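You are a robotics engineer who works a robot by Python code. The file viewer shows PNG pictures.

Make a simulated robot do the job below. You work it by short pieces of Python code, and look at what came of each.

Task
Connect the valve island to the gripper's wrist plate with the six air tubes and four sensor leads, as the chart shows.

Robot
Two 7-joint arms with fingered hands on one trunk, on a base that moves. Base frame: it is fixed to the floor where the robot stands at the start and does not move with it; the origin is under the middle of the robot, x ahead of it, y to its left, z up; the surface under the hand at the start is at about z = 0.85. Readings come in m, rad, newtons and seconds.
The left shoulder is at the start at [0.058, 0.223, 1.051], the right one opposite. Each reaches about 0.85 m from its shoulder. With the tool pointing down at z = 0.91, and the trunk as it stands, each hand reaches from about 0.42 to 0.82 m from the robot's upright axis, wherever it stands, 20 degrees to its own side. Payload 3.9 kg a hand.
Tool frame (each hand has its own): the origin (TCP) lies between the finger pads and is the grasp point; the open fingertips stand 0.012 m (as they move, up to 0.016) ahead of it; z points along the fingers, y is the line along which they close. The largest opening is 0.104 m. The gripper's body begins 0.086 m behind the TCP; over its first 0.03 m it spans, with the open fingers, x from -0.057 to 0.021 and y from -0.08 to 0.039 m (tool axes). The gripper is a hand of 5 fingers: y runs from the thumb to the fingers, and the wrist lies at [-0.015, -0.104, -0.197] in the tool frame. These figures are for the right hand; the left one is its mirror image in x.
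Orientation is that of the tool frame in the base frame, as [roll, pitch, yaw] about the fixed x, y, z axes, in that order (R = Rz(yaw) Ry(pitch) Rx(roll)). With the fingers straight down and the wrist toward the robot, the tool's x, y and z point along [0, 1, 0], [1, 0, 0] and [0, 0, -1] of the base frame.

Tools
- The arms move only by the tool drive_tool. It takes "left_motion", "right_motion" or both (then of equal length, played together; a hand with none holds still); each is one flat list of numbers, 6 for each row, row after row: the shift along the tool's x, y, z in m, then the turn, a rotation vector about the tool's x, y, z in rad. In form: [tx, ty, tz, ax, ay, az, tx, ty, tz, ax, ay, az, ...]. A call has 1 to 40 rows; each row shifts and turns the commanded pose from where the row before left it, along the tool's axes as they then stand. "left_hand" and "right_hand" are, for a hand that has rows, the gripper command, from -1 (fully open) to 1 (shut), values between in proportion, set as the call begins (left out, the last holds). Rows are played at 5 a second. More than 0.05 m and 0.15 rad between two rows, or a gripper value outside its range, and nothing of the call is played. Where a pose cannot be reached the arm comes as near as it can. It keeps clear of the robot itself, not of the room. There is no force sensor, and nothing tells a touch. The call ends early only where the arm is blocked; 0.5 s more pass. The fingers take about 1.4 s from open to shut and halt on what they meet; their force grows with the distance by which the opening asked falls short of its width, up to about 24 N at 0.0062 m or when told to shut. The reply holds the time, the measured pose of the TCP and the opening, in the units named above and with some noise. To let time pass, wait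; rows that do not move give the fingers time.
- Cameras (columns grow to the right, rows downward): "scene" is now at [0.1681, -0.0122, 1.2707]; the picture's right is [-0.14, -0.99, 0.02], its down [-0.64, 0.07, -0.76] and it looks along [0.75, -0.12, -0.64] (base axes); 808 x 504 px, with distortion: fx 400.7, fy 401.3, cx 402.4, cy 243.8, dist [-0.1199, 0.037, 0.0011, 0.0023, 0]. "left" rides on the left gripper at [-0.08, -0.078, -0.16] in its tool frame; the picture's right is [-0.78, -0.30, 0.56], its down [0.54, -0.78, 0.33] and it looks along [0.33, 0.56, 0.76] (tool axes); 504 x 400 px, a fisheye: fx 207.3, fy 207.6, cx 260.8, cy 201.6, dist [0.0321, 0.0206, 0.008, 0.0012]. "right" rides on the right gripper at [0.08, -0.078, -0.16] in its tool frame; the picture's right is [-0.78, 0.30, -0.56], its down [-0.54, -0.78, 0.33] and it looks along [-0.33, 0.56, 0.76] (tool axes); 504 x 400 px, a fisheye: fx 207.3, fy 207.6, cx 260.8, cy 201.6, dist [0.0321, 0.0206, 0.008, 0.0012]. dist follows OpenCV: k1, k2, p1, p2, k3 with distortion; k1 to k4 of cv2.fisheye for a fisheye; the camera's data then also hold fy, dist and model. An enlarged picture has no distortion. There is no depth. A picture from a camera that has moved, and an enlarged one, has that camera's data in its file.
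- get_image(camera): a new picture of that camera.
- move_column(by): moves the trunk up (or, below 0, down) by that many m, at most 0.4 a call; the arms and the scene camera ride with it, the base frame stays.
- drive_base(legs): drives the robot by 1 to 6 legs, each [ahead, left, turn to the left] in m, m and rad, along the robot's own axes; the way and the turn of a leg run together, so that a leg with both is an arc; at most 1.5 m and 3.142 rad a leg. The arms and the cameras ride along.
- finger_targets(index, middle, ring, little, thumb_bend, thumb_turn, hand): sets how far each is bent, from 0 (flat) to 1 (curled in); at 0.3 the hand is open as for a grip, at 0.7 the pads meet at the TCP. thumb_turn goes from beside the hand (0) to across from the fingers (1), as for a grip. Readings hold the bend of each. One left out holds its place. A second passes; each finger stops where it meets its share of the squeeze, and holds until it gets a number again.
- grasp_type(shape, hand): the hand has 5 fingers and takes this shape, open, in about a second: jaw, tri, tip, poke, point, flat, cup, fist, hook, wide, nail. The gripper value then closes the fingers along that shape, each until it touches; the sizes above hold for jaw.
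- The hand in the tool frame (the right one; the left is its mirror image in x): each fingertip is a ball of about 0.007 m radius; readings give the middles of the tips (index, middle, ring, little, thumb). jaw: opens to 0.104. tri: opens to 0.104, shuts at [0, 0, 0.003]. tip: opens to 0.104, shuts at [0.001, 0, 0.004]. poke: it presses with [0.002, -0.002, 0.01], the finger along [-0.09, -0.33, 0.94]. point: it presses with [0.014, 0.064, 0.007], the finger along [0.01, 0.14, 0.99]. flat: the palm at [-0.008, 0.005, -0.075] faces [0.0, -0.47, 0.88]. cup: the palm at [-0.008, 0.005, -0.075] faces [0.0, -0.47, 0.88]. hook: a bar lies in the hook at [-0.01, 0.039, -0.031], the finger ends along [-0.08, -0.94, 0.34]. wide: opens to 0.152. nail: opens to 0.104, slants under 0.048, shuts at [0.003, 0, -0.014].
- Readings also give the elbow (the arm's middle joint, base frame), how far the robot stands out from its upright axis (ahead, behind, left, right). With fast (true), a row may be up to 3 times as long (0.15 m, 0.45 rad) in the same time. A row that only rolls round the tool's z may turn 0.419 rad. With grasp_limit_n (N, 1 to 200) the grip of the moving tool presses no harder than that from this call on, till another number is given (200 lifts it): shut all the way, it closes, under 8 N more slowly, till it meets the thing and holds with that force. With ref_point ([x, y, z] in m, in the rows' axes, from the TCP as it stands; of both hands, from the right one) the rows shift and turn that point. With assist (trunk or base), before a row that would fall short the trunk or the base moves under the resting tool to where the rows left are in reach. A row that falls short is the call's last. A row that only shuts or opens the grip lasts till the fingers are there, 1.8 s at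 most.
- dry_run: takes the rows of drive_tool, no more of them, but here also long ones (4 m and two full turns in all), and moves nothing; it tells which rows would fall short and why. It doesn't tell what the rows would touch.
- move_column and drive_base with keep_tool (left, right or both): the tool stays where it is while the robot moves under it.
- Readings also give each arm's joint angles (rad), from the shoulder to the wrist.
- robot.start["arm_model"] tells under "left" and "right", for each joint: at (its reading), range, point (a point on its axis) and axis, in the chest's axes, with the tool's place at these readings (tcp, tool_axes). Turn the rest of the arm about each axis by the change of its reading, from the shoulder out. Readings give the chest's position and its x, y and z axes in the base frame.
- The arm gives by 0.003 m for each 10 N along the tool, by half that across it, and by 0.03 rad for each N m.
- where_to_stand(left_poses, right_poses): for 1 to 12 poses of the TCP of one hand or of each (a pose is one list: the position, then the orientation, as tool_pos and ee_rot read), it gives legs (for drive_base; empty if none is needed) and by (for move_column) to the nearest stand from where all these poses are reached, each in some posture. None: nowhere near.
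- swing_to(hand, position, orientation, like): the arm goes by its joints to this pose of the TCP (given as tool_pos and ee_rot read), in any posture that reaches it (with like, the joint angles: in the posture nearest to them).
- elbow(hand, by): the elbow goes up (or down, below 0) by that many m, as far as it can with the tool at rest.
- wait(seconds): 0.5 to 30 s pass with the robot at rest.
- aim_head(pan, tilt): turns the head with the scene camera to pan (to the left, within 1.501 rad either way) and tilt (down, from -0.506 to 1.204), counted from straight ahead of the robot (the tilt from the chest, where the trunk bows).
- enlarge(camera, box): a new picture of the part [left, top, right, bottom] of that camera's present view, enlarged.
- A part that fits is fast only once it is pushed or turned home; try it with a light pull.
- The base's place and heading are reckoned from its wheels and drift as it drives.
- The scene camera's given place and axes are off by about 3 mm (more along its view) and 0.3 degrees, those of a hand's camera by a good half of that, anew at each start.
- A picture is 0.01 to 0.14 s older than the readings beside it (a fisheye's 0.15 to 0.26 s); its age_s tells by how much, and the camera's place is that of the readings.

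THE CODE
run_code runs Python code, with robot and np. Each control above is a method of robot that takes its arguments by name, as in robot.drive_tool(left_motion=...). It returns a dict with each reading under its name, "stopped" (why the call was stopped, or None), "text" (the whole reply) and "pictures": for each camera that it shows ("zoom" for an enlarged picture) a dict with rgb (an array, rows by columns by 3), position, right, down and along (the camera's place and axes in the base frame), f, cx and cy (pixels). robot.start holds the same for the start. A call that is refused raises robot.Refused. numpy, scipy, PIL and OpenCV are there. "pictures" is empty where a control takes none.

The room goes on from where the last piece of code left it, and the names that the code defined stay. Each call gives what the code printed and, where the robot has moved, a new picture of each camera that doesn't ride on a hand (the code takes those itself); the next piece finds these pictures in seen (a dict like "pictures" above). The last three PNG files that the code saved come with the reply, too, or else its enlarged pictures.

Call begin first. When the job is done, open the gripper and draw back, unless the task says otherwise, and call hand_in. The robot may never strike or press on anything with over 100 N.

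Request:
begin()

```text
The code runs in /workdir/runs/start0.
time: 0.0
left_tool_pos: [0.4936, 0.3304, 1.1894]
left_ee_rot: [-3.141, 0.002, 1.572]
left_grip_width: 0.1036
left_shape: jaw
left_bend: [0.3, 0.3, 0.3, 0.3, 0.3, 0.97]
left_fingertips: [[-0.0061, 0.0578, 0.0015], [0.0103, 0.059, 0.004], [0.0275, 0.0605, -0.0007], [0.0431, 0.0565, -0.0182], [-0.0003, -0.0592, 0.0021]]
left_joint angles: [2.087, 0.869, -0.876, 1.506, 1.33, -2.012, 0.515]
left_elbow: [0.2647, 0.4657, 1.1409]
right_tool_pos: [0.5835, -0.197, 1.1315]
right_ee_rot: [-3.139, -0.002, 1.573]
right_grip_width: 0.1036
right_shape: jaw
right_bend: [0.3, 0.3, 0.3, 0.3, 0.3, 0.97]
right_fingertips: [[0.0063, 0.0579, 0.0031], [-0.0109, 0.0592, 0.0037], [-0.028, 0.0585, -0.0006], [-0.0428, 0.0572, -0.0196], [-0.0001, -0.0586, 0.0029]]
right_joint angles: [2.011, 0.59, -1.051, 1.424, -1.93, 1.812, -2.433]
right_elbow: [0.3265, -0.3887, 1.1384]
trunk travel left (down, up): [-0.175, 0.216]
robot x, y, heading: [0.0007, -0.0001, -0.002]
stands out: [0.659, 0.423, 0.542, 0.47]
chest position: [0.0208, -0.0, 1.0562]
chest axes: [[0.9857, -0.0001, -0.1687], [0.0, 1.0, -0.0006], [0.1687, 0.0006, 0.9857]]
head pan, tilt: [-0.145, 0.532]
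at 0 s; pictures: scene
```

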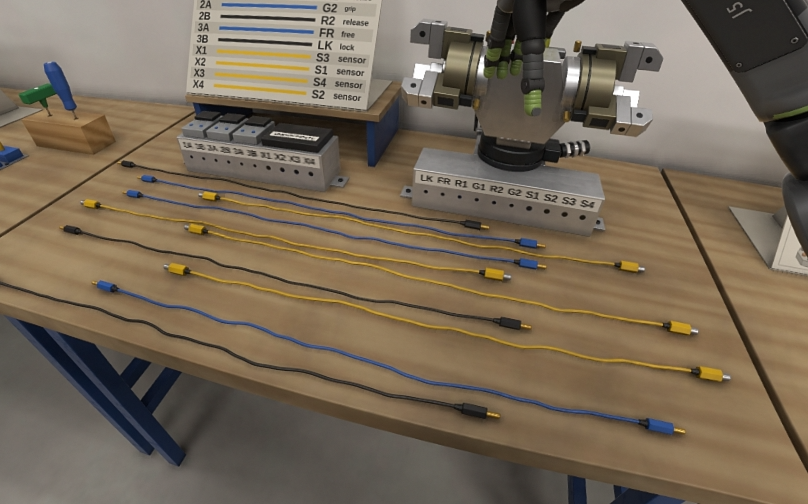

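```python
import numpy as np, json
from PIL import Image
print(robot.start.keys())
print(json.dumps(robot.start["arm_model"], default=lambda o: np.asarray(o).tolist()))
p=robot.start['pictures']['scene']
print({k:v for k,v in p.items() if k!='rgb'})
r=robot.aim_head(pan=0.15, tilt=0.25)
print(r['text'])
```

```text
dict_keys(['stopped', 'text', 'time', 'left_tool_pos', 'left_ee_rot', 'left_grip_width', 'left_shape', 'left_bend', 'left_fingertips', 'left_joint angles', 'left_elbow', 'right_tool_pos', 'right_ee_rot', 'right_grip_width', 'right_shape', 'right_bend', 'right_fingertips', 'right_joint angles', 'right_elbow', 'trunk travel left (down, up)', 'robot x, y, heading', 'stands out', 'chest position', 'chest axes', 'head pan, tilt', 'pictures', 'arm_model'])
{"left": {"at": [2.08776, 0.86987, -0.87546, 1.50535, 1.32907, -2.01236, 0.51417], "range": [[-1.15192, 2.96706], [-0.40143, 2.56563], [-2.56563, 2.56563], [0.03491, 2.51327], [-2.86234, 2.86234], [-2.00713, 2.00713], [-3.00197, 3.00197]], "point": [[0.0375, 0.1529, 0.0004], [0.0375, 0.2224, 0.0005], [0.0926, 0.2975, 0.032], [0.2248, 0.4629, 0.1224], [0.2577, 0.4357, 0.2115], [0.3046, 0.3443, 0.3896], [0.3447, 0.3443, 0.3519]], "axis": [[0.0001, -1.0, -0.0006], [-0.4962, -0.0005, 0.8682], [-0.5598, -0.7641, -0.3204], [0.8061, -0.4128, -0.424], [-0.2279, 0.4447, -0.8662], [-0.3373, -0.8706, -0.3582], [-0.7284, 0.0003, 0.6851]], "slides": [false, false, false, false, false, false, false], "tcp": [0.441, 0.3292, 0.2129], "tool_axes": [[0.0004, 1.0, 0.0], [0.9855, -0.0004, 0.1695], [0.1695, -0.0001, -0.9855]]}, "right": {"at": [2.01062, 0.58975, -1.05069, 1.42367, -1.93051, 1.81183, -2.43334], "range": [[-1.15192, 2.96706], [-0.40143, 2.56563], [-2.56563, 2.56563], [0.03491, 2.51327], [-2.86234, 2.86234], [-2.00713,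 2.00713], [-3.00197, 3.00197]], "point": [[0.0376, -0.1541, 0.0003], [0.0376, -0.2237, 0.0002], [0.1114, -0.2783, 0.0351], [0.2881, -0.3915, 0.1297], [0.3344, -0.3435, 0.2027], [0.4025, -0.2136, 0.3468], [0.4426, -0.2136, 0.3091]], "axis": [[0.0001, -1.0, -0.0006], [0.4279, 0.0006, -0.9038], [0.7512, -0.5563, 0.3553], [-0.6211, -0.4135, 0.6658], [0.3312, 0.6315, 0.7011], [-0.4462, 0.7595, -0.4733], [0.7283, 0.0008, -0.6853]], "slides": [false, false, false, false, false, false, false], "tcp": [0.5388, -0.1985, 0.1701], "tool_axes": [[-0.0005, 1.0, 0.0006], [0.9856, 0.0004, 0.1692], [0.1692, 0.0007, -0.9856]]}}
{'position': array([ 0.1681, -0.0122,  1.2707]), 'right': array([-0.1416, -0.9896,  0.0248]), 'down': array([-0.641 ,  0.0726, -0.7641]), 'along': array([ 0.7544, -0.1241, -0.6446]), 'f': 400.7, 'cx': 402.4, 'cy': 243.8, 'fy': 401.3, 'dist': array([-0.1199,  0.037 ,  0.0011,  0.0023,  0.    ]), 'model': 'radial', 'age_s': 0.02}
time: 1.2
left_tool_pos: [0.4937, 0.3302, 1.1891]
left_ee_rot: [-3.141, 0.002, 1.572]
left_grip_width: 0.1036
left_shape: jaw
left_bend: [0.3, 0.3, 0.3, 0.3, 0.3, 0.97]
left_fingertips: [[-0.0061, 0.0578, 0.0015], [0.0103, 0.059, 0.004], [0.0275, 0.0605, -0.0007], [0.0431, 0.0565, -0.0182], [-0.0003, -0.0592, 0.0021]]
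left_joint angles: [2.087, 0.869, -0.876, 1.504, 1.33, -2.012, 0.515]
left_elbow: [0.2614, 0.4613, 1.1406]
right_tool_pos: [0.5836, -0.1971, 1.1315]
right_ee_rot: [-3.138, 0.0, 1.573]
right_grip_width: 0.1036
right_shape: jaw
right_bend: [0.3, 0.3, 0.3, 0.3, 0.3, 0.97]
right_fingertips: [[0.0063, 0.0579, 0.0031], [-0.0109, 0.0592, 0.0037], [-0.028, 0.0585, -0.0006], [-0.0428, 0.0572, -0.0196], [-0.0001, -0.0586, 0.0029]]
right_joint angles: [2.011, 0.59, -1.051, 1.422, -1.93, 1.812, -2.435]
right_elbow: [0.3265, -0.3887, 1.1384]
trunk travel left (down, up): [-0.175, 0.216]
robot x, y, heading: [0.0007, -0.0001, -0.002]
stands out: [0.659, 0.423, 0.542, 0.47]
chest position: [0.0208, -0.0, 1.0562]
chest axes: [[0.9857, -0.0001, -0.1687], [0.0, 1.0, -0.0006], [0.1687, 0.0006, 0.9857]]
head pan, tilt: [0.152, 0.251]
at 1 s; pictures: scene
```

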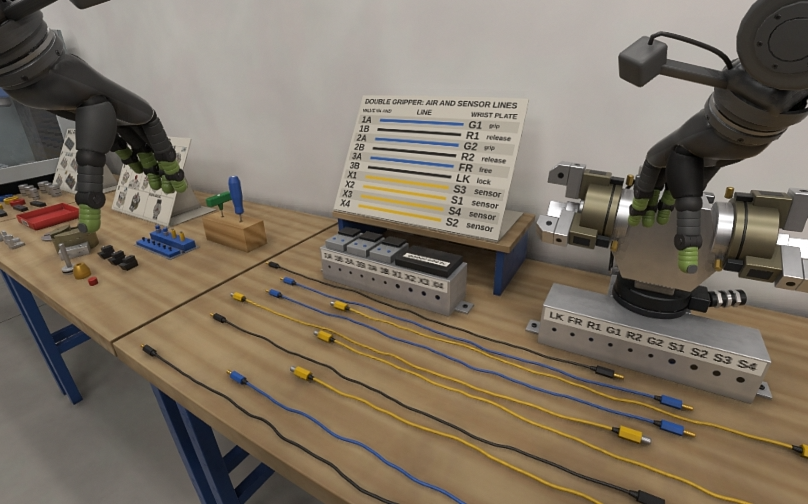

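```python
def save(img,name):
    Image.fromarray(np.asarray(img).astype(np.uint8)).save(name)
a=robot.enlarge(camera='scene',box=[330,85,540,245]); save(a['pictures']['zoom']['rgb'],'a.png')
b=robot.enlarge(camera='scene',box=[310,220,490,330]); save(b['pictures']['zoom']['rgb'],'b.png')
c=robot.enlarge(camera='scene',box=[520,270,790,420]); save(c['pictures']['zoom']['rgb'],'c.png')
print({k:v for k,v in c['pictures']['zoom'].items() if k!='rgb'}, c['pictures']['zoom']['rgb'].shape)
print(c['text'])
```

```text
{'position': array([0.1755, 0.0149, 1.2958]), 'right': array([ 0.1489, -0.9885, -0.0249]), 'down': array([-0.4058, -0.0381, -0.9132]), 'along': array([ 0.9018,  0.1461, -0.4068]), 'f': 1060.3, 'cx': -313.9, 'cy': -36.3, 'age_s': 0.024} (507, 808, 3)
2.65 times; it has an f, cx and cy of its own
at 1 s; pictures: a.png, b.png, c.png
```

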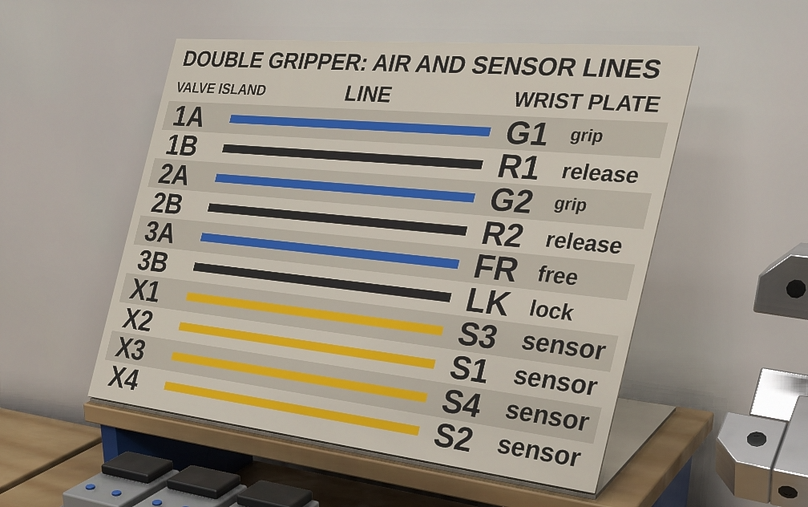

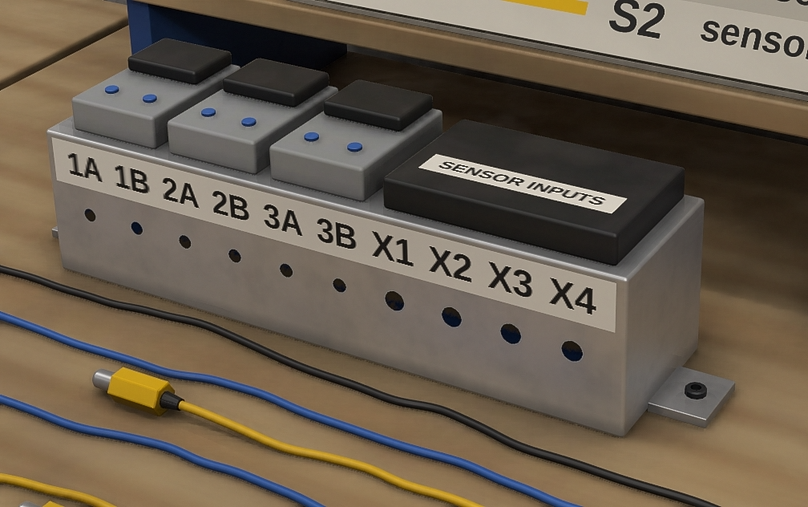

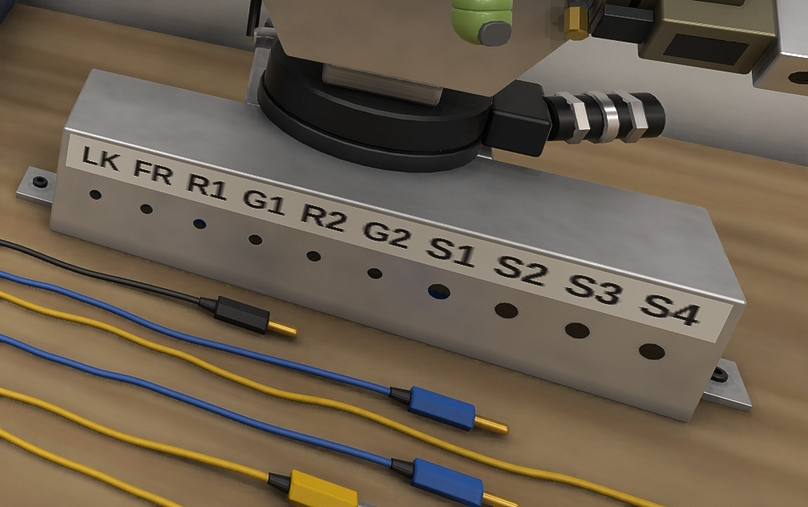

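```python
import cv2
from scipy.spatial.transform import Rotation as Rot
def cam_R(p):
    M=np.array([p['right'],p['down'],p['along']],float).T
    U,S,Vt=np.linalg.svd(M); return U@Vt
def Kof(p): return np.array([[p['f'],0,p['cx']],[0,p.get('fy',p['f']),p['cy']],[0,0,1.]])
def ray(p,uv):
    uv=np.array(uv,float).reshape(-1,1,2); K=Kof(p)
    if 'dist' in p and p.get('dist') is not None:
        if p.get('model')=='radial':
            n=cv2.undistortPointsIter(uv,K,np.array(p['dist'],float),None,None,(cv2.TERM_CRITERIA_COUNT|cv2.TERM_CRITERIA_EPS,100,1e-10))
        else:
            n=cv2.fisheye.undistortPoints(uv,K,np.array(p['dist'],float))
    else:
        n=(uv-np.array([K[0,2],K[1,2]]))/np.array([K[0,0],K[1,1]])
    n=n.reshape(-1,2); d=np.c_[n,np.ones(len(n))]@cam_R(p).T
    return d/np.linalg.norm(d,axis=1,keepdims=True)
def onz(p,uv,z):
    d=ray(p,uv); o=np.array(p['position'],float)
    t=(z-o[2])/d[:,2]; return o+d*t[:,None]
def proj(p,P):
    P=np.array(P,float).reshape(-1,3); c=(P-np.array(p['position']))@cam_R(p); K=Kof(p)
    if 'dist' in p and p.get('dist') is not None:
        if p.get('model')=='radial':
            return cv2.projectPoints(c,np.zeros(3),np.zeros(3),K,np.array(p['dist'],float))[0].reshape(-1,2)
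        r=np.hypot(c[:,0],c[:,1]); th=np.arctan2(r,c[:,2]); k=p['dist']
        td=th*(1+k[0]*th**2+k[1]*th**4+k[2]*th**6+k[3]*th**8)
        s=td/np.maximum(r,1e-12)
        return np.c_[K[0,0]*c[:,0]*s+K[0,2],K[1,1]*c[:,1]*s+K[1,2]]
    return np.c_[K[0,0]*c[:,0]/c[:,2]+K[0,2],K[1,1]*c[:,1]/c[:,2]+K[1,2]]
def tri(obs):
    A=np.zeros((3,3));b=np.zeros(3)
    for p,uv in obs:
        d=ray(p,uv)[0];M=np.eye(3)-np.outer(d,d);A+=M;b+=M@np.array(p['position'])
    X=np.linalg.solve(A,b)
    return X,[np.round(proj(p,X)[0]-np.array(uv),1) for p,uv in obs]
np.set_printoptions(precision=4,suppress=True,linewidth=160)
PB=b['pictures']['zoom'];PC=c['pictures']['zoom']
r=robot.aim_head(pan=0.1, tilt=0.62)
S0=r['pictures']['scene']
def zoom(cam,box,name=None):
    z=robot.enlarge(camera=cam,box=[int(round(v)) for v in box])['pictures']['zoom']
    if name: save(z['rgb'],name)
    return z
def topview(p,z=0.85,x0=0.3,x1=1.0,y0=-0.5,y1=0.6,res=0.001,grid=True):
    xs=np.arange(x1,x0,-res);ys=np.arange(y1,y0,-res)
    X,Y=np.meshgrid(xs,ys,indexing='ij')
    P=np.c_[X.ravel(),Y.ravel(),np.full(X.size,z)]
    uv=proj(p,P).astype(np.float32)
    c=(P-np.array(p['position']))@cam_R(p)
    bad=(c[:,2]<=0.01)|(np.hypot(c[:,0],c[:,1])>(1.6 if p.get('model')=='radial' else 8)*c[:,2])
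    uv[bad]=-10
    im=cv2.remap(np.ascontiguousarray(p['rgb']),uv[:,0].reshape(X.shape),uv[:,1].reshape(X.shape),cv2.INTER_CUBIC)
    if grid:
        for x in np.arange(np.ceil(x0*10)/10,x1,0.1):
            i=int(round((x1-x)/res)); cv2.line(im,(0,i),(12,i),(255,0,0),1); cv2.putText(im,'%.1f'%x,(14,i+4),0,0.4,(255,0,0),1)
        for y in np.arange(np.ceil(y0*10)/10,y1,0.1):
            j=int(round((y1-y)/res)); cv2.line(im,(j,0),(j,12),(255,0,0),1); cv2.putText(im,'%.1f'%y,(j-10,24),0,0.4,(255,0,0),1)
    return im
save(topview(S0),'a.png')
```

```text
Traceback (most recent call last):
  File "code3", line 40, in <module>
    S0=r['pictures']['scene']
       ~~~~~~~~~~~~~^^^^^^^^^
KeyError: 'scene'
at 2 s; pictures: scene
```

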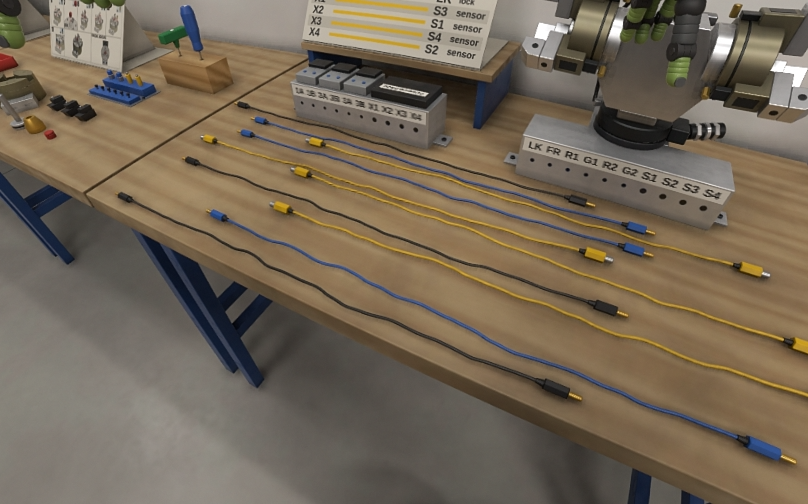

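```python
def pic(cam): return robot.get_image(camera=cam)['pictures'][cam]
def zoom(cam,box,name=None):
    z=robot.enlarge(camera=cam,box=[int(round(v)) for v in box])['pictures']['zoom']
    if name: save(z['rgb'],name)
    return z
def topview(p,z=0.85,x0=0.3,x1=1.0,y0=-0.5,y1=0.6,res=0.001,grid=True):
    xs=np.arange(x1,x0,-res);ys=np.arange(y1,y0,-res)
    X,Y=np.meshgrid(xs,ys,indexing='ij')
    P=np.c_[X.ravel(),Y.ravel(),np.full(X.size,z)]
    uv=proj(p,P).astype(np.float32)
    c=(P-np.array(p['position']))@cam_R(p)
    bad=(c[:,2]<=0.01)|(np.hypot(c[:,0],c[:,1])>(1.6 if p.get('model')=='radial' else 8)*c[:,2])
    uv[bad]=-10
    im=cv2.remap(np.ascontiguousarray(p['rgb']),uv[:,0].reshape(X.shape),uv[:,1].reshape(X.shape),cv2.INTER_CUBIC)
    if grid:
        for x in np.arange(np.ceil(x0*10)/10,x1,0.1):
            i=int(round((x1-x)/res)); cv2.line(im,(0,i),(12,i),(255,0,0),1); cv2.putText(im,'%.1f'%x,(14,i+4),0,0.4,(255,0,0),1)
        for y in np.arange(np.ceil(y0*10)/10,y1,0.1):
            j=int(round((y1-y)/res)); cv2.line(im,(j,0),(j,12),(255,0,0),1); cv2.putText(im,'%.1f'%y,(j-10,24),0,0.4,(255,0,0),1)
    return im
r=robot.aim_head(pan=0.0, tilt=0.62)
S0=pic('scene')
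save(topview(S0),'a.png')
L0=pic('left');R0=pic('right')
save(L0['rgb'],'b.png');save(R0['rgb'],'c.png')
print({k:v for k,v in R0.items() if k!='rgb'})
```

```text
{'position': array([ 0.5066, -0.1176,  1.292 ]), 'right': array([ 0.2993, -0.7748,  0.5569]), 'down': array([-0.7774, -0.5363, -0.3285]), 'along': array([ 0.5532, -0.3346, -0.7629]), 'f': 207.3, 'cx': 260.8, 'cy': 201.6, 'fy': 207.6, 'dist': array([0.0321, 0.0206, 0.008 , 0.0012]), 'model': 'fisheye', 'age_s': 0.213}
at 4 s; pictures: scene, a.png, b.png, c.png
```

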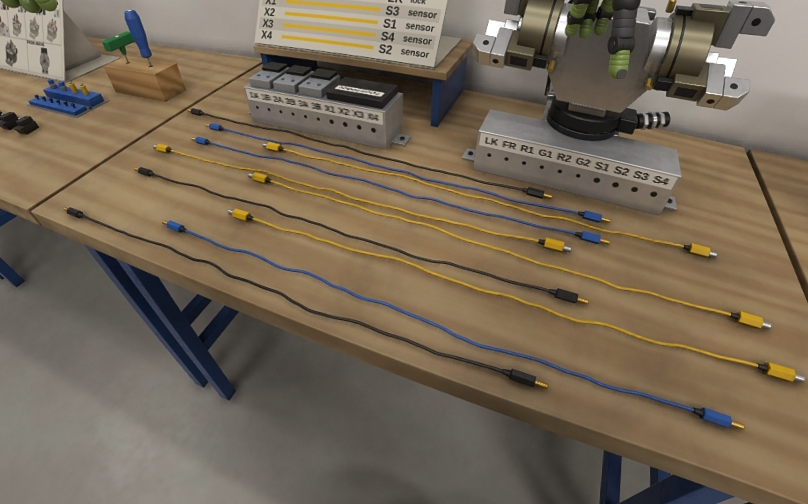

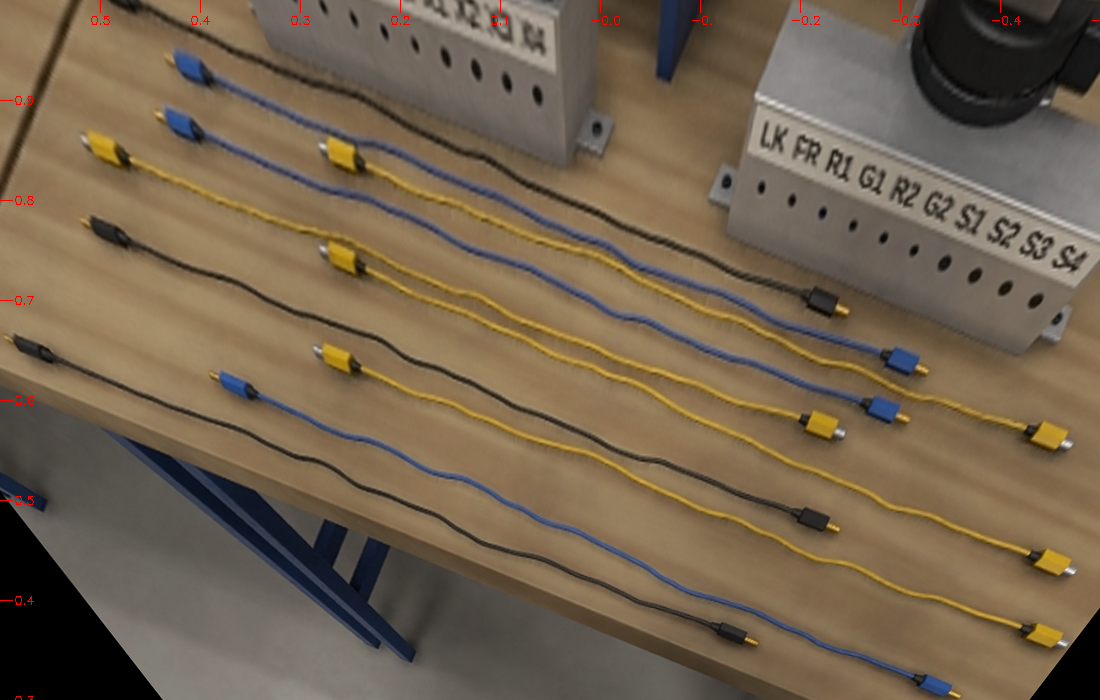

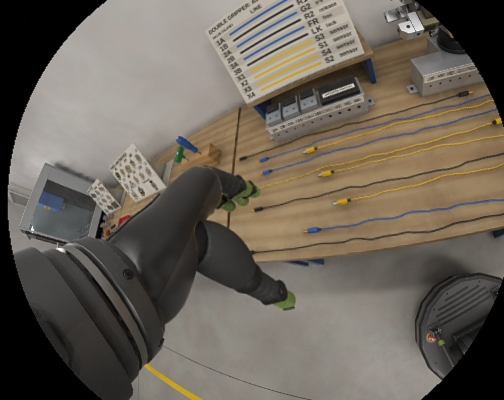

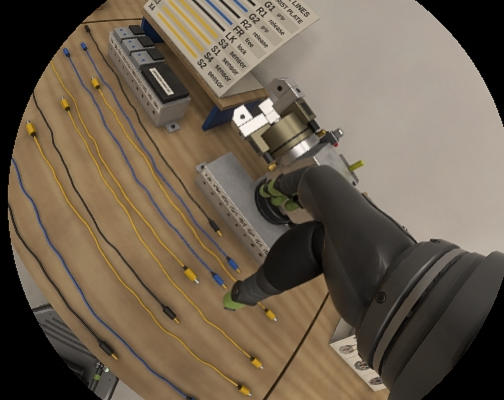

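```python
import time
z1=zoom('scene',[640,370,775,454],'a.png')
z2=zoom('scene',[690,300,808,400],'b.png')
z3=zoom('right',[200,320,300,400],'c.png')
for z in (z1,z2,z3): print({k:v for k,v in z.items() if k!='rgb'}, z['rgb'].shape)
```

```text
{'position': array([0.1653, 0.0009, 1.2633]), 'right': array([ 0.0019, -1.    ,  0.0003]), 'down': array([-0.71  , -0.0015, -0.7042]), 'along': array([ 0.7042,  0.0011, -0.71  ]), 'f': 2038.9, 'cx': -1266.0, 'cy': -666.9, 'age_s': 0.019} (507, 808, 3)
{'position': array([0.1653, 0.0009, 1.2633]), 'right': array([ 0.0019, -1.    ,  0.0003]), 'down': array([-0.71  , -0.0015, -0.7042]), 'along': array([ 0.7042,  0.0011, -0.71  ]), 'f': 1821.2, 'cx': -1285.0, 'cy': -268.8, 'age_s': 0.019} (507, 808, 3)
{'position': array([ 0.5066, -0.1176,  1.292 ]), 'right': array([ 0.2993, -0.7748,  0.5569]), 'down': array([-0.7774, -0.5363, -0.3285]), 'along': array([ 0.5532, -0.3346, -0.7629]), 'f': 715.4, 'cx': 305.9, 'cy': -452.6, 'age_s': 0.213} (504, 504, 3)
at 4 s; pictures: a.png, b.png, c.png
```

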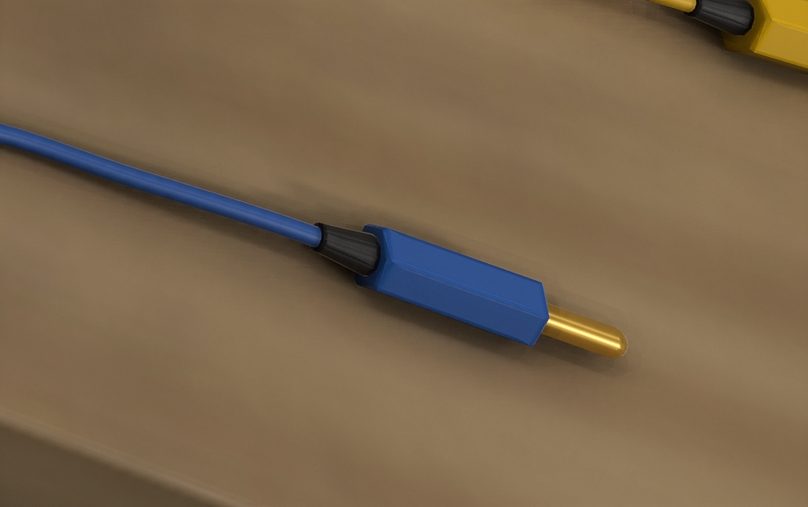

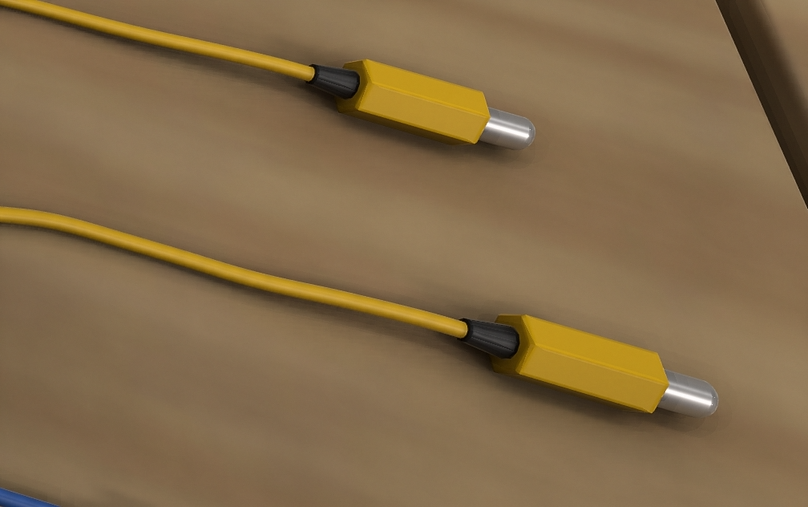

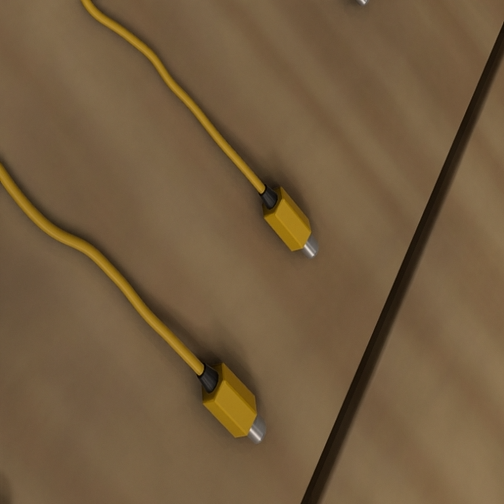

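```python
print(tri([(z2,(700,397)),(z3,(258,435))]))
print(tri([(z2,(520,132)),(z3,(311,251))]))
print(tri([(z2,(466,329)),(z3,(204,371))]))
print(tri([(z2,(314,73)),(z3,(264,191))]))
zl=zoom('left',[255,70,375,150],'a.png')
zr=zoom('right',[185,150,285,270],'b.png')
zr2=zoom('right',[100,20,200,140],'c.png')
```

```text
(array([ 0.3523, -0.4567,  0.8584]), [array([ 6.7, -0. ]), array([-1.7, -2. ])])
(array([ 0.423 , -0.4645,  0.8581]), [array([ 4.7, -0.3]), array([-1.3, -1.3])])
(array([ 0.37  , -0.4167,  0.8562]), [array([ 7.6, -0. ]), array([-2. , -2.3])])
(array([ 0.4418, -0.424 ,  0.857 ]), [array([ 5.6, -0.3]), array([-1.6, -1.6])])
at 4 s; pictures: a.png, b.png, c.png
```

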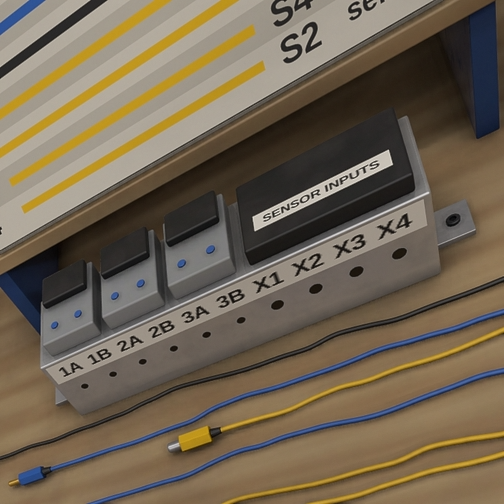

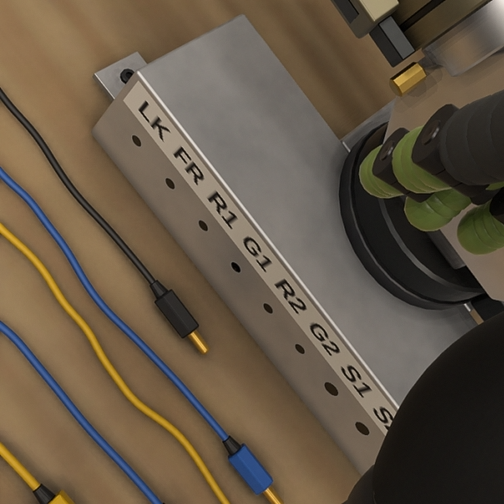

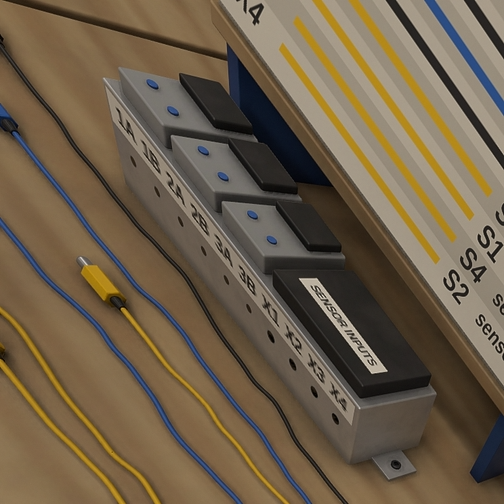

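```python
isl_B=[(90,215),(137,228),(185,242),(235,256),(286,270),(339,285),(394,301),(451,317),(510,334),(572,351)]
isl_L=[(84,386),(113,374),(143,361),(174,348),(206,334),(241,320),(277,305),(315,289),(356,272),(399,254)]
isl_R=[(133,162),(157,192),(180,222),(203,252),(226,281),(248,309),(271,337),(293,365),(315,392),(336,419)]
HI=[]
for a_,b_,c_ in zip(isl_B,isl_L,isl_R):
    X,e=tri([(PB,a_),(zl,b_),(zr2,c_)]);HI.append(X);print(X,e)
pl_C=[(95,194),(146,209),(199,224),(255,240),(313,256),(374,273),(439,292),(506,311)]
pl_R=[(136,140),(170,183),(203,226),(235,267),(268,308),(299,349),(331,389),(362,429)]
HP=[]
for a_,b_ in zip(pl_C,pl_R):
    X,e=tri([(PC,a_),(zr,b_)]);HP.append(X);print(X,e)
HI=np.array(HI);HP=np.array(HP)
for H in (HI,HP):
    d=(H[-1]-H[0])/(len(H)-1);print(d,np.linalg.norm(d),np.degrees(np.arctan2(d[0],-d[1])))
print('island corners', tri([(PB,(625,279)),(zl,(430,190)),(zr2,(358,410))]), tri([(PB,(625,436)),(zl,(440,273)),(zr2,(352,462))]))
print('plate corners', tri([(PC,(65,127)),(zr,(139,72))]), tri([(PC,(50,229)),(zr,(92,132))]))
```

```text
[0.9417 0.3072 0.8845] [array([0.6, 3.8]), array([-1.1, -2.3]), array([-1.9, -0.6])]
[0.9297 0.2788 0.8849] [array([0.9, 3.8]), array([-1.4, -2.7]), array([-2.1, -0.3])]
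[0.9175 0.2506 0.8853] [array([1.2, 3.5]), array([-1.3, -2.4]), array([-1.9, -0.4])]
[0.9061 0.2228 0.885 ] [array([1. , 4.1]), array([-1. , -2.5]), array([-1.8, -0.8])]
[0.8954 0.1953 0.8847] [array([1.1, 4.4]), array([-0.9, -2.4]), array([-1.8, -1.1])]
[0.8832 0.1675 0.8851] [array([1. , 4.5]), array([-1.1, -3. ]), array([-1.9, -0.6])]
[0.8729 0.1398 0.8842] [array([1.2, 4.6]), array([-1.4, -3.3]), array([-2. , -0.3])]
[0.8619 0.112  0.8837] [array([1.2, 5.1]), array([-1.2, -3.5]), array([-2. , -0.5])]
[0.8506 0.0841 0.8836] [array([1.7, 4.9]), array([-1.6, -3.9]), array([-2.3, -0.1])]
[0.8389 0.0561 0.8837] [array([1.2, 5.3]), array([-1.4, -4.3]), array([-2.1, -0.1])]
[ 0.7539 -0.148   0.8871] [array([2. , 0.8]), array([-1.3, -1.9])]
[ 0.7428 -0.1761  0.8864] [array([2.3, 0.8]), array([-1.5, -1.9])]
[ 0.7305 -0.2036  0.8871] [array([3. , 0.8]), array([-1.8, -2.2])]
[ 0.7189 -0.2311  0.8872] [array([2.5, 0.5]), array([-1.5, -1.7])]
[ 0.7076 -0.2589  0.8875] [array([3.1, 0.5]), array([-1.8, -1.9])]
[ 0.695  -0.2857  0.8887] [array([3.2, 0.4]), array([-1.8, -1.8])]
[ 0.6841 -0.3141  0.8879] [array([3.1, 0.2]), array([-1.8, -1.6])]
[ 0.6722 -0.3413  0.8884] [array([3.7, 0.1]), array([-2.1, -1.8])]
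[-0.0114 -0.0279 -0.0001] 0.030150260596851816 -22.2575087468954
[-0.0117 -0.0276  0.0002] 0.02997666534116236 -22.91108519820805
island corners (array([0.8282, 0.0333, 0.927 ]), [array([2.5, 4.9]), array([-0.6, -2.5]), array([-1.6, -1.6])]) (array([0.8337, 0.0325, 0.8456]), [array([0.3, 4.3]), array([-2.7, -5.8]), array([-2.5,  2. ])])
plate corners (array([ 0.7654, -0.1276,  0.9273]), [array([2.7, 1.2]), array([-1.8, -2.9])]) (array([ 0.765 , -0.1269,  0.8493]), [array([2.2, 1. ]), array([-1.4, -2.1])])
at 4 s; pictures: none, as the robot has not moved
```

```python
ST=dict(robot.start)
def upd(r):
    for k,v in r.items():
        if k not in('pictures',): ST[k]=v
    if r.get('stopped'): print('STOPPED:',r['stopped'])
    return r
def pose(h):
    return np.array(ST[h+'_tool_pos'],float), Rot.from_euler('xyz',ST[h+'_ee_rot']).as_matrix()
def rows_to(p0,R0,p1,R1,step=0.03,astep=0.12,n=None):
    rv=Rot.from_matrix(R0.T@R1).as_rotvec()
    if n is None: n=max(1,int(np.ceil(np.linalg.norm(p1-p0)/step)),int(np.ceil(np.linalg.norm(rv)/astep)))
    rows=[];R=R0.copy();dR=Rot.from_rotvec(rv/n).as_matrix()
    for i in range(n):
        rows.append(np.r_[R.T@((p1-p0)/n),rv/n]);R=R@dR
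    return rows
def flat(rows): return [float(x) for r in rows for x in r]
def drive(h,rows,grip=None,**kw):
    r=None
    for i in range(0,len(rows),40):
        a={h+'_motion':flat(rows[i:i+40])}
        if grip is not None and i==0: a[h+'_hand']=float(grip)
        r=upd(robot.drive_tool(**a,**kw))
        if r.get('stopped'): break
    return r
def grip(h,g,n=1,**kw): return drive(h,[np.zeros(6)]*n,grip=g,**kw)
# arm model
AM=robot.start['arm_model']
def fk(h,q,full=False):
    m=AM[h];R=np.eye(3);t=np.zeros(3);pts=[];axs=[]
    for i in range(7):
        a=np.array(m['axis'][i]);a=a/np.linalg.norm(a);p=np.array(m['point'][i])
        pts.append(R@p+t);axs.append(R@a)
        Ri=Rot.from_rotvec(a*(q[i]-m['at'][i])).as_matrix()
        t=R@(p-Ri@p)+t;R=R@Ri
    P=R@np.array(m['tcp'])+t;Rt=R@np.array(m['tool_axes']).T
    return (P,Rt,np.array(pts),np.array(axs)) if full else (P,Rt)
def chest(): return np.array(ST['chest position']),np.array(ST['chest axes']).T
cp,cR=chest()
for h in('left','right'):
    P,Rt=fk(h,ST[h+'_joint angles']);print(cp+cR@P,Rot.from_matrix(cR@Rt).as_euler('xyz'))
upd(robot.grasp_type(shape='tip',hand='right'))
print(ST['right_fingertips'],ST['right_bend'],ST['right_grip_width'])
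for g in(-0.5,0,0.4,0.6,0.75,0.9,1):
    grip('right',g,3);print(g,ST['right_grip_width'],ST['right_fingertips'],ST['right_bend'])
grip('right',0.72,3)
upd(robot.aim_head(pan=-0.4,tilt=0.1))
S=pic('scene');uv=proj(S,pose('right')[0])[0];print(uv)
zoom('scene',[uv[0]-140,uv[1]-150,uv[0]+160,uv[1]+40],'a.png')
R0=pic('right');save(R0['rgb'],'b.png')
zoom('right',[190,150,340,300],'c.png')
```

```text
[0.4916 0.3286 1.191 ] [-3.1414  0.0006  1.5691]
[ 0.5804 -0.1985  1.1332] [ 3.1412 -0.0001  1.5711]
[[-0.0002, 0.0578, 0.0031], [-0.0091, -0.0034, -0.0427], [-0.0247, -0.0087, -0.0497], [-0.037, -0.0074, -0.0555], [-0.0001, -0.0586, 0.0029]] [0.31, 0.91, 0.92, 0.92, 0.3, 0.97] 0.1033
-0.5 0.0766 [[0.0002, 0.0462, 0.0047], [-0.0089, -0.0043, -0.0464], [-0.0249, -0.0069, -0.0555], [-0.0357, -0.0085, -0.0619], [0.0001, -0.0474, 0.0032]] [0.4, 0.93, 0.95, 0.96, 0.4, 0.99]
0 0.0511 [[-0.0006, 0.0333, 0.0037], [-0.0089, -0.0043, -0.0464], [-0.0249, -0.0069, -0.0555], [-0.0359, -0.0081, -0.0611], [0.0001, -0.0333, 0.0025]] [0.5, 0.93, 0.95, 0.96, 0.5, 1.0]
0.4 0.0271 [[-0.0001, 0.0226, 0.0039], [-0.0089, -0.0043, -0.0464], [-0.0249, -0.0069, -0.0555], [-0.035, -0.0083, -0.062], [0.0005, -0.0223, 0.0026]] [0.58, 0.93, 0.95, 0.96, 0.6, 1.0]
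0.6 0.0218 [[0.0002, 0.0178, 0.0035], [-0.0089, -0.0043, -0.0464], [-0.0255, -0.0064, -0.0557], [-0.037, -0.0079, -0.0624], [0.0005, -0.0178, 0.003]] [0.62, 0.93, 0.95, 0.96, 0.62, 1.0]
0.75 0.0136 [[0.0009, 0.0135, 0.0042], [-0.0089, -0.0043, -0.0464], [-0.0251, -0.0072, -0.0551], [-0.0356, -0.0077, -0.0621], [-0.0001, -0.0144, 0.0027]] [0.65, 0.93, 0.95, 0.96, 0.65, 1.0]
0.9 0.0036 [[0.0014, 0.0092, 0.0033], [-0.0089, -0.0043, -0.0464], [-0.0251, -0.0072, -0.0551], [-0.0369, -0.0075, -0.0624], [-0.0005, -0.0098, 0.0025]] [0.67, 0.93, 0.95, 0.96, 0.69, 1.0]
1 0.0 [[0.0026, -0.004, 0.0018], [-0.0104, -0.0038, -0.0482], [-0.0248, -0.0077, -0.0561], [-0.0358, -0.0093, -0.0604], [-0.0083, 0.0009, 0.0012]] [0.72, 0.93, 0.95, 0.96, 0.7, 1.0]
[385.958  296.0705]
at 22 s; pictures: scene, a.png, b.png, c.png
```

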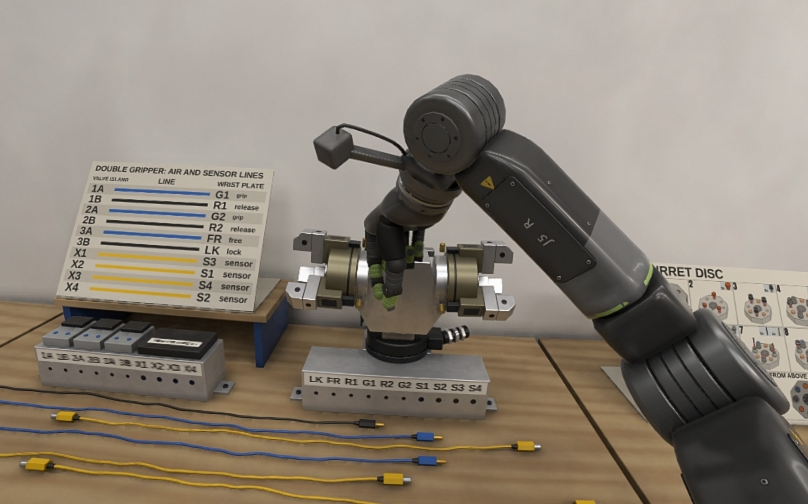

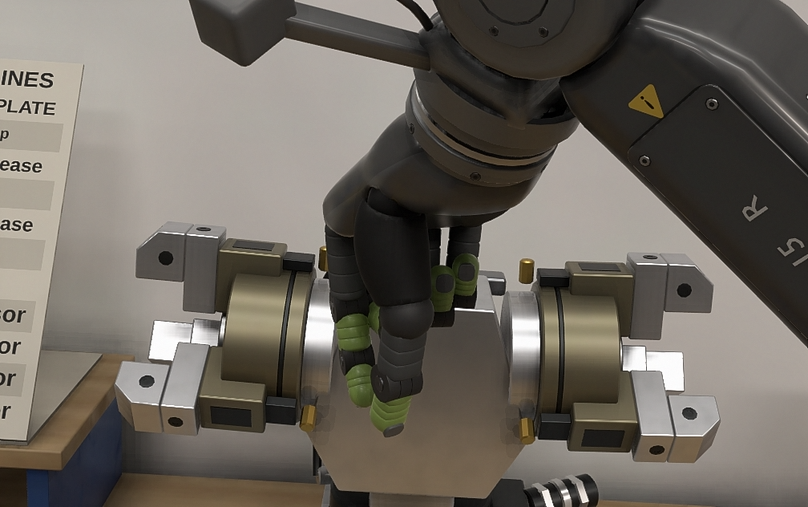

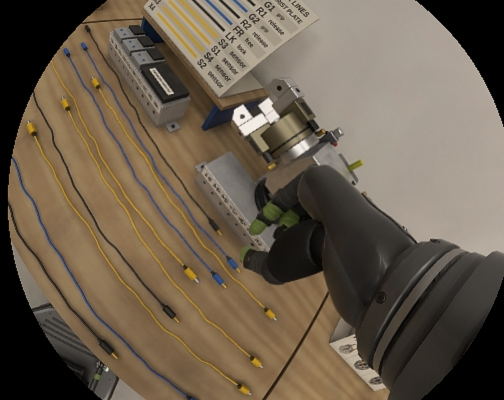

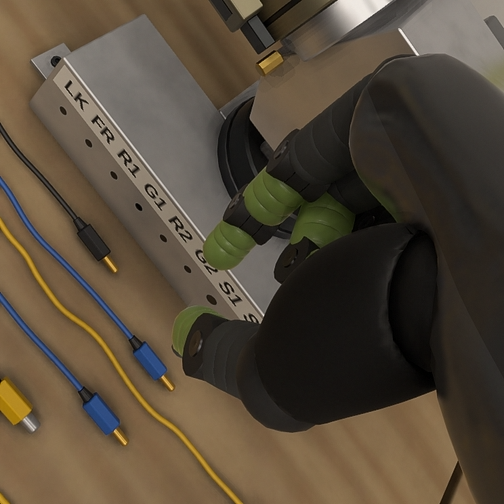

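```python
from scipy.optimize import least_squares
PHI=np.radians(-22.6)
def Rz(a): return Rot.from_euler('z',a).as_matrix()
def Ry(a): return Rot.from_euler('y',a).as_matrix()
def Rx(a): return Rot.from_euler('x',a).as_matrix()
def toolR(h,pin_az,tilt):
    # pin_az: azimuth in which the pin points; tilt: fingers lean toward the pin
    d=np.array([np.cos(pin_az),np.sin(pin_az),0]);up=np.array([0,0,1.])
    z=np.sin(tilt)*d-np.cos(tilt)*up; x=np.cos(tilt)*d+np.sin(tilt)*up
    if h=='left': x=-x
    return np.c_[x,np.cross(z,x),z]
def ik(h,P,R,q0,w=0.002):
    lo,hi=np.array(AM[h]['range']).T
    q0=np.clip(q0,lo+1e-3,hi-1e-3);mid=(lo+hi)/2;half=(hi-lo)/2
    def f(q):
        p,r=fk(h,q)
        return np.r_[p-P,0.3*Rot.from_matrix(r@R.T).as_rotvec(),w*((q-mid)/half)**3]
    s=least_squares(f,q0,bounds=(lo,hi),max_nfev=60)
    e=s.fun;return s.x,np.linalg.norm(e[:3]),np.linalg.norm(e[3:6])/0.3,np.min(np.minimum(s.x-lo,hi-s.x))
cp,cR=np.array([0.0208,0,1.0562]),chest()[1]
q0=np.array(robot.start['right_joint angles'])
t0=time.time()
for tilt in(0.6,):
  for name,az,z in(('pick',np.pi/2,0.857),('ins',0,0.886)):
    print(name,tilt)
    for x in(0.35,0.45,0.55,0.65,0.72):
        s=''
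        for y in(0.2,0.1,0,-0.1,-0.2,-0.3,-0.4):
            q,e,a,m=ik('right',cR.T@(np.array([x,y,z])-cp),cR.T@toolR('right',az,tilt),q0)
            s+=' %5.2f'%m if e<0.002 and a<0.01 else '   -- '
        print(x,s,np.round(q,2))
print(time.time()-t0)
```

```text
pick 0.6
0.35   0.33  0.15   --    --    --   0.15  0.00 [ 2.22  2.04 -1.99  2.07 -1.24  0.98 -3.  ]
0.45   0.45  0.39  0.26  0.20  0.26  0.43  0.00 [ 2.28  1.69 -2.18  1.83 -1.14  0.8  -3.  ]
0.55   0.45  0.54  0.60  0.57  0.62  0.41  0.06 [ 0.75  1.16 -0.34  1.48 -1.46  1.1  -2.94]
0.65   0.32  0.63  0.86  0.92  0.57  0.22   --  [ 1.18  0.93 -0.64  1.09 -1.57  1.14 -3.  ]
0.72    --   0.45  0.72  0.59  0.30  0.00   --  [ 1.38  0.8  -0.85  0.86 -1.57  1.06 -3.  ]
ins 0.6
0.35    --    --   0.14  0.17   --    --    --  [ 0.55  1.48 -0.35  2.51 -2.36  1.91 -0.56]
0.45    --   0.00  0.23  0.33  0.22  0.13  0.15 [ 1.82  1.36 -1.7   2.36 -2.4   1.81 -0.44]
0.55    --   0.00  0.27  0.33  0.33  0.30  0.35 [ 1.93  1.12 -1.84  2.   -2.36  1.65 -0.49]
0.65    --    --   0.22  0.36  0.40  0.44  0.52 [ 1.92  0.88 -1.87  1.57 -2.31  1.48 -0.59]
0.72    --    --   0.00  0.40  0.48  0.55  0.61 [ 1.88  0.69 -1.87  1.2  -2.26  1.35 -0.71]
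6.157581090927124
at 22 s; pictures: none, as the robot has not moved
```

```python
upd(robot.aim_head(pan=0.3,tilt=1.1))
S=pic('scene')
save(topview(L0,z=0.2,x0=-0.5,x1=1.0,y0=-0.6,y1=1.2,res=0.002),'a.png')
save(topview(S,z=0.0,x0=-0.2,x1=1.2,y0=-0.8,y1=1.2,res=0.002),'b.png')
```

```text
at 24 s; pictures: scene, a.png, b.png
```

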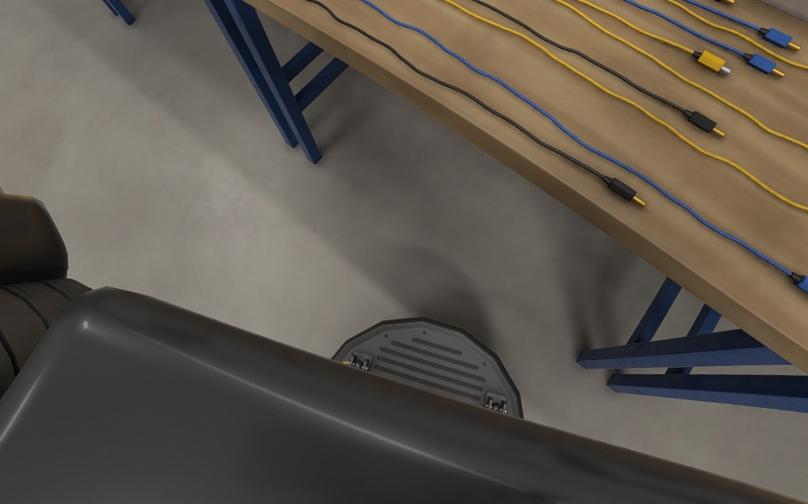

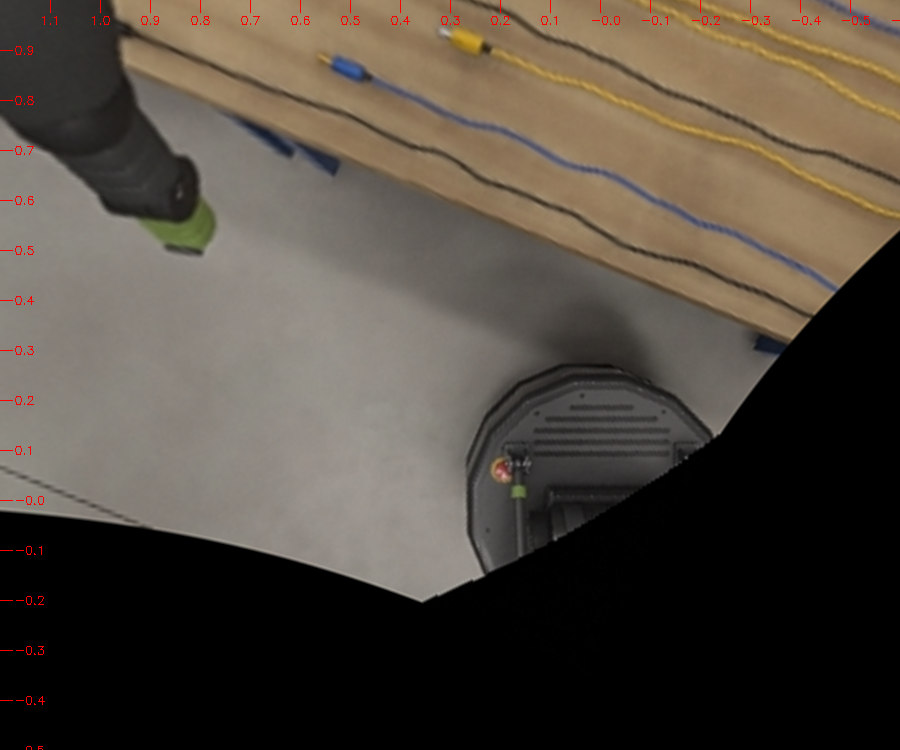

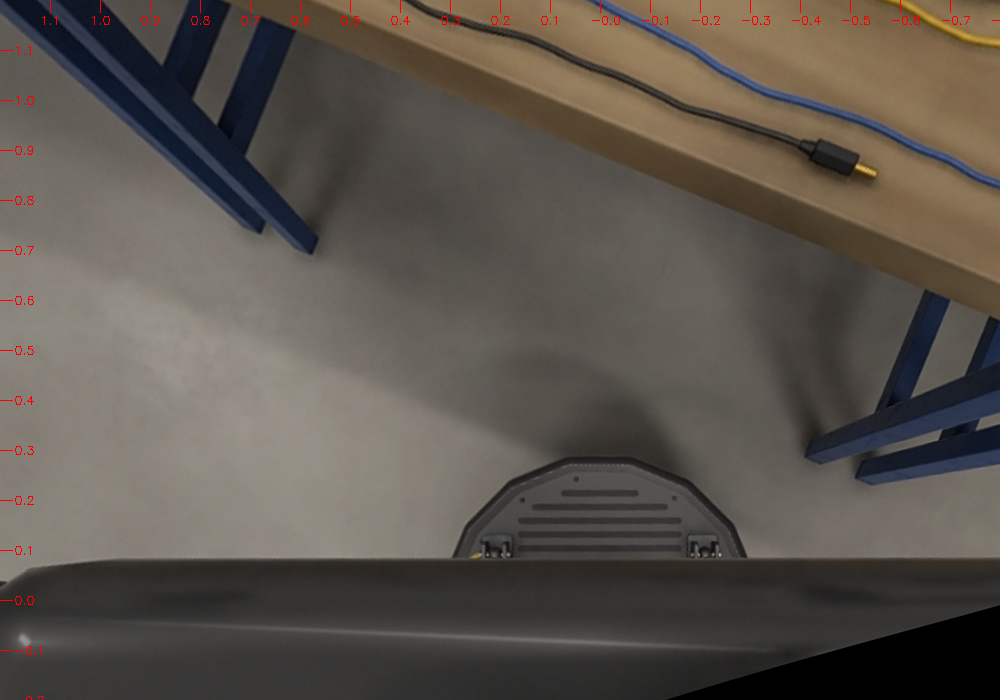

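```python
TR=Rz(-PHI);Tt=np.zeros(3)
def toT(p):
    p=dict(p);p['b_position']=np.array(p['position']);p['b_R']=cam_R(p)
    p['position']=TR@np.array(p['position'])+Tt
    for k in('right','down','along'): p[k]=TR@np.array(p[k])
    return p
def pic(cam):
    p=toT(robot.get_image(camera=cam)['pictures'][cam]);p['cam']=cam;return p
def zoom(cam,box,name=None):
    z=toT(robot.enlarge(camera=cam,box=[int(round(v)) for v in box])['pictures']['zoom']);z['cam']=cam
    if name: save(z['rgb'],name)
    return z
def pose(h):
    return TR@np.array(ST[h+'_tool_pos'],float)+Tt, TR@Rot.from_euler('xyz',ST[h+'_ee_rot']).as_matrix()
def chest(): return TR@np.array(ST['chest position'])+Tt,TR@np.array(ST['chest axes']).T
upd(robot.aim_head(pan=0.0,tilt=0.6))
r=upd(robot.drive_base(legs=[[0,0,float(PHI)+0.002],[0.06,0.64,0]]))
print(r['text'])
S=pic('scene')
save(topview(S,z=0.855,x0=0.3,x1=0.95,y0=-0.2,y1=1.0),'a.png')
```

```text
time: 29.9
left_tool_pos: [0.8744, 0.6888, 1.1899]
left_ee_rot: [-3.141, 0.001, 1.191]
left_grip_width: 0.1036
left_shape: jaw
left_bend: [0.3, 0.3, 0.3, 0.3, 0.3, 0.97]
left_fingertips: [[-0.0061, 0.0578, 0.0015], [0.0103, 0.059, 0.004], [0.0275, 0.0605, -0.0007], [0.0431, 0.0565, -0.0182], [-0.0003, -0.0592, 0.0021]]
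left_joint angles: [2.087, 0.869, -0.876, 1.506, 1.33, -2.012, 0.515]
left_elbow: [0.7088, 0.8983, 1.1392]
right_tool_pos: [0.7606, 0.1656, 1.133]
right_ee_rot: [-3.139, 0.001, 1.192]
right_grip_width: 0.0134
right_shape: tip
right_bend: [0.64, 0.93, 0.95, 0.96, 0.65, 1.0]
right_fingertips: [[0.0007, 0.0146, 0.0039], [-0.0087, -0.004, -0.0474], [-0.0248, -0.0077, -0.0561], [-0.0358, -0.0093, -0.0604], [-0.0002, -0.0152, 0.0025]]
right_joint angles: [2.012, 0.593, -1.049, 1.426, -1.929, 1.815, -2.433]
right_elbow: [0.4519, 0.0817, 1.1361]
trunk travel left (down, up): [-0.175, 0.216]
robot x, y, heading: [0.2919, 0.5632, -0.378]
stands out: [0.624, 0.423, 0.541, 0.472]
chest position: [0.3132, 0.558, 1.056]
chest axes: [[0.9159, -0.3643, -0.1688], [0.3696, 0.9292, 0.0002], [0.1567, -0.0625, 0.9857]]
head pan, tilt: [-0.002, 0.6]
at 30 s; pictures: scene, a.png
```

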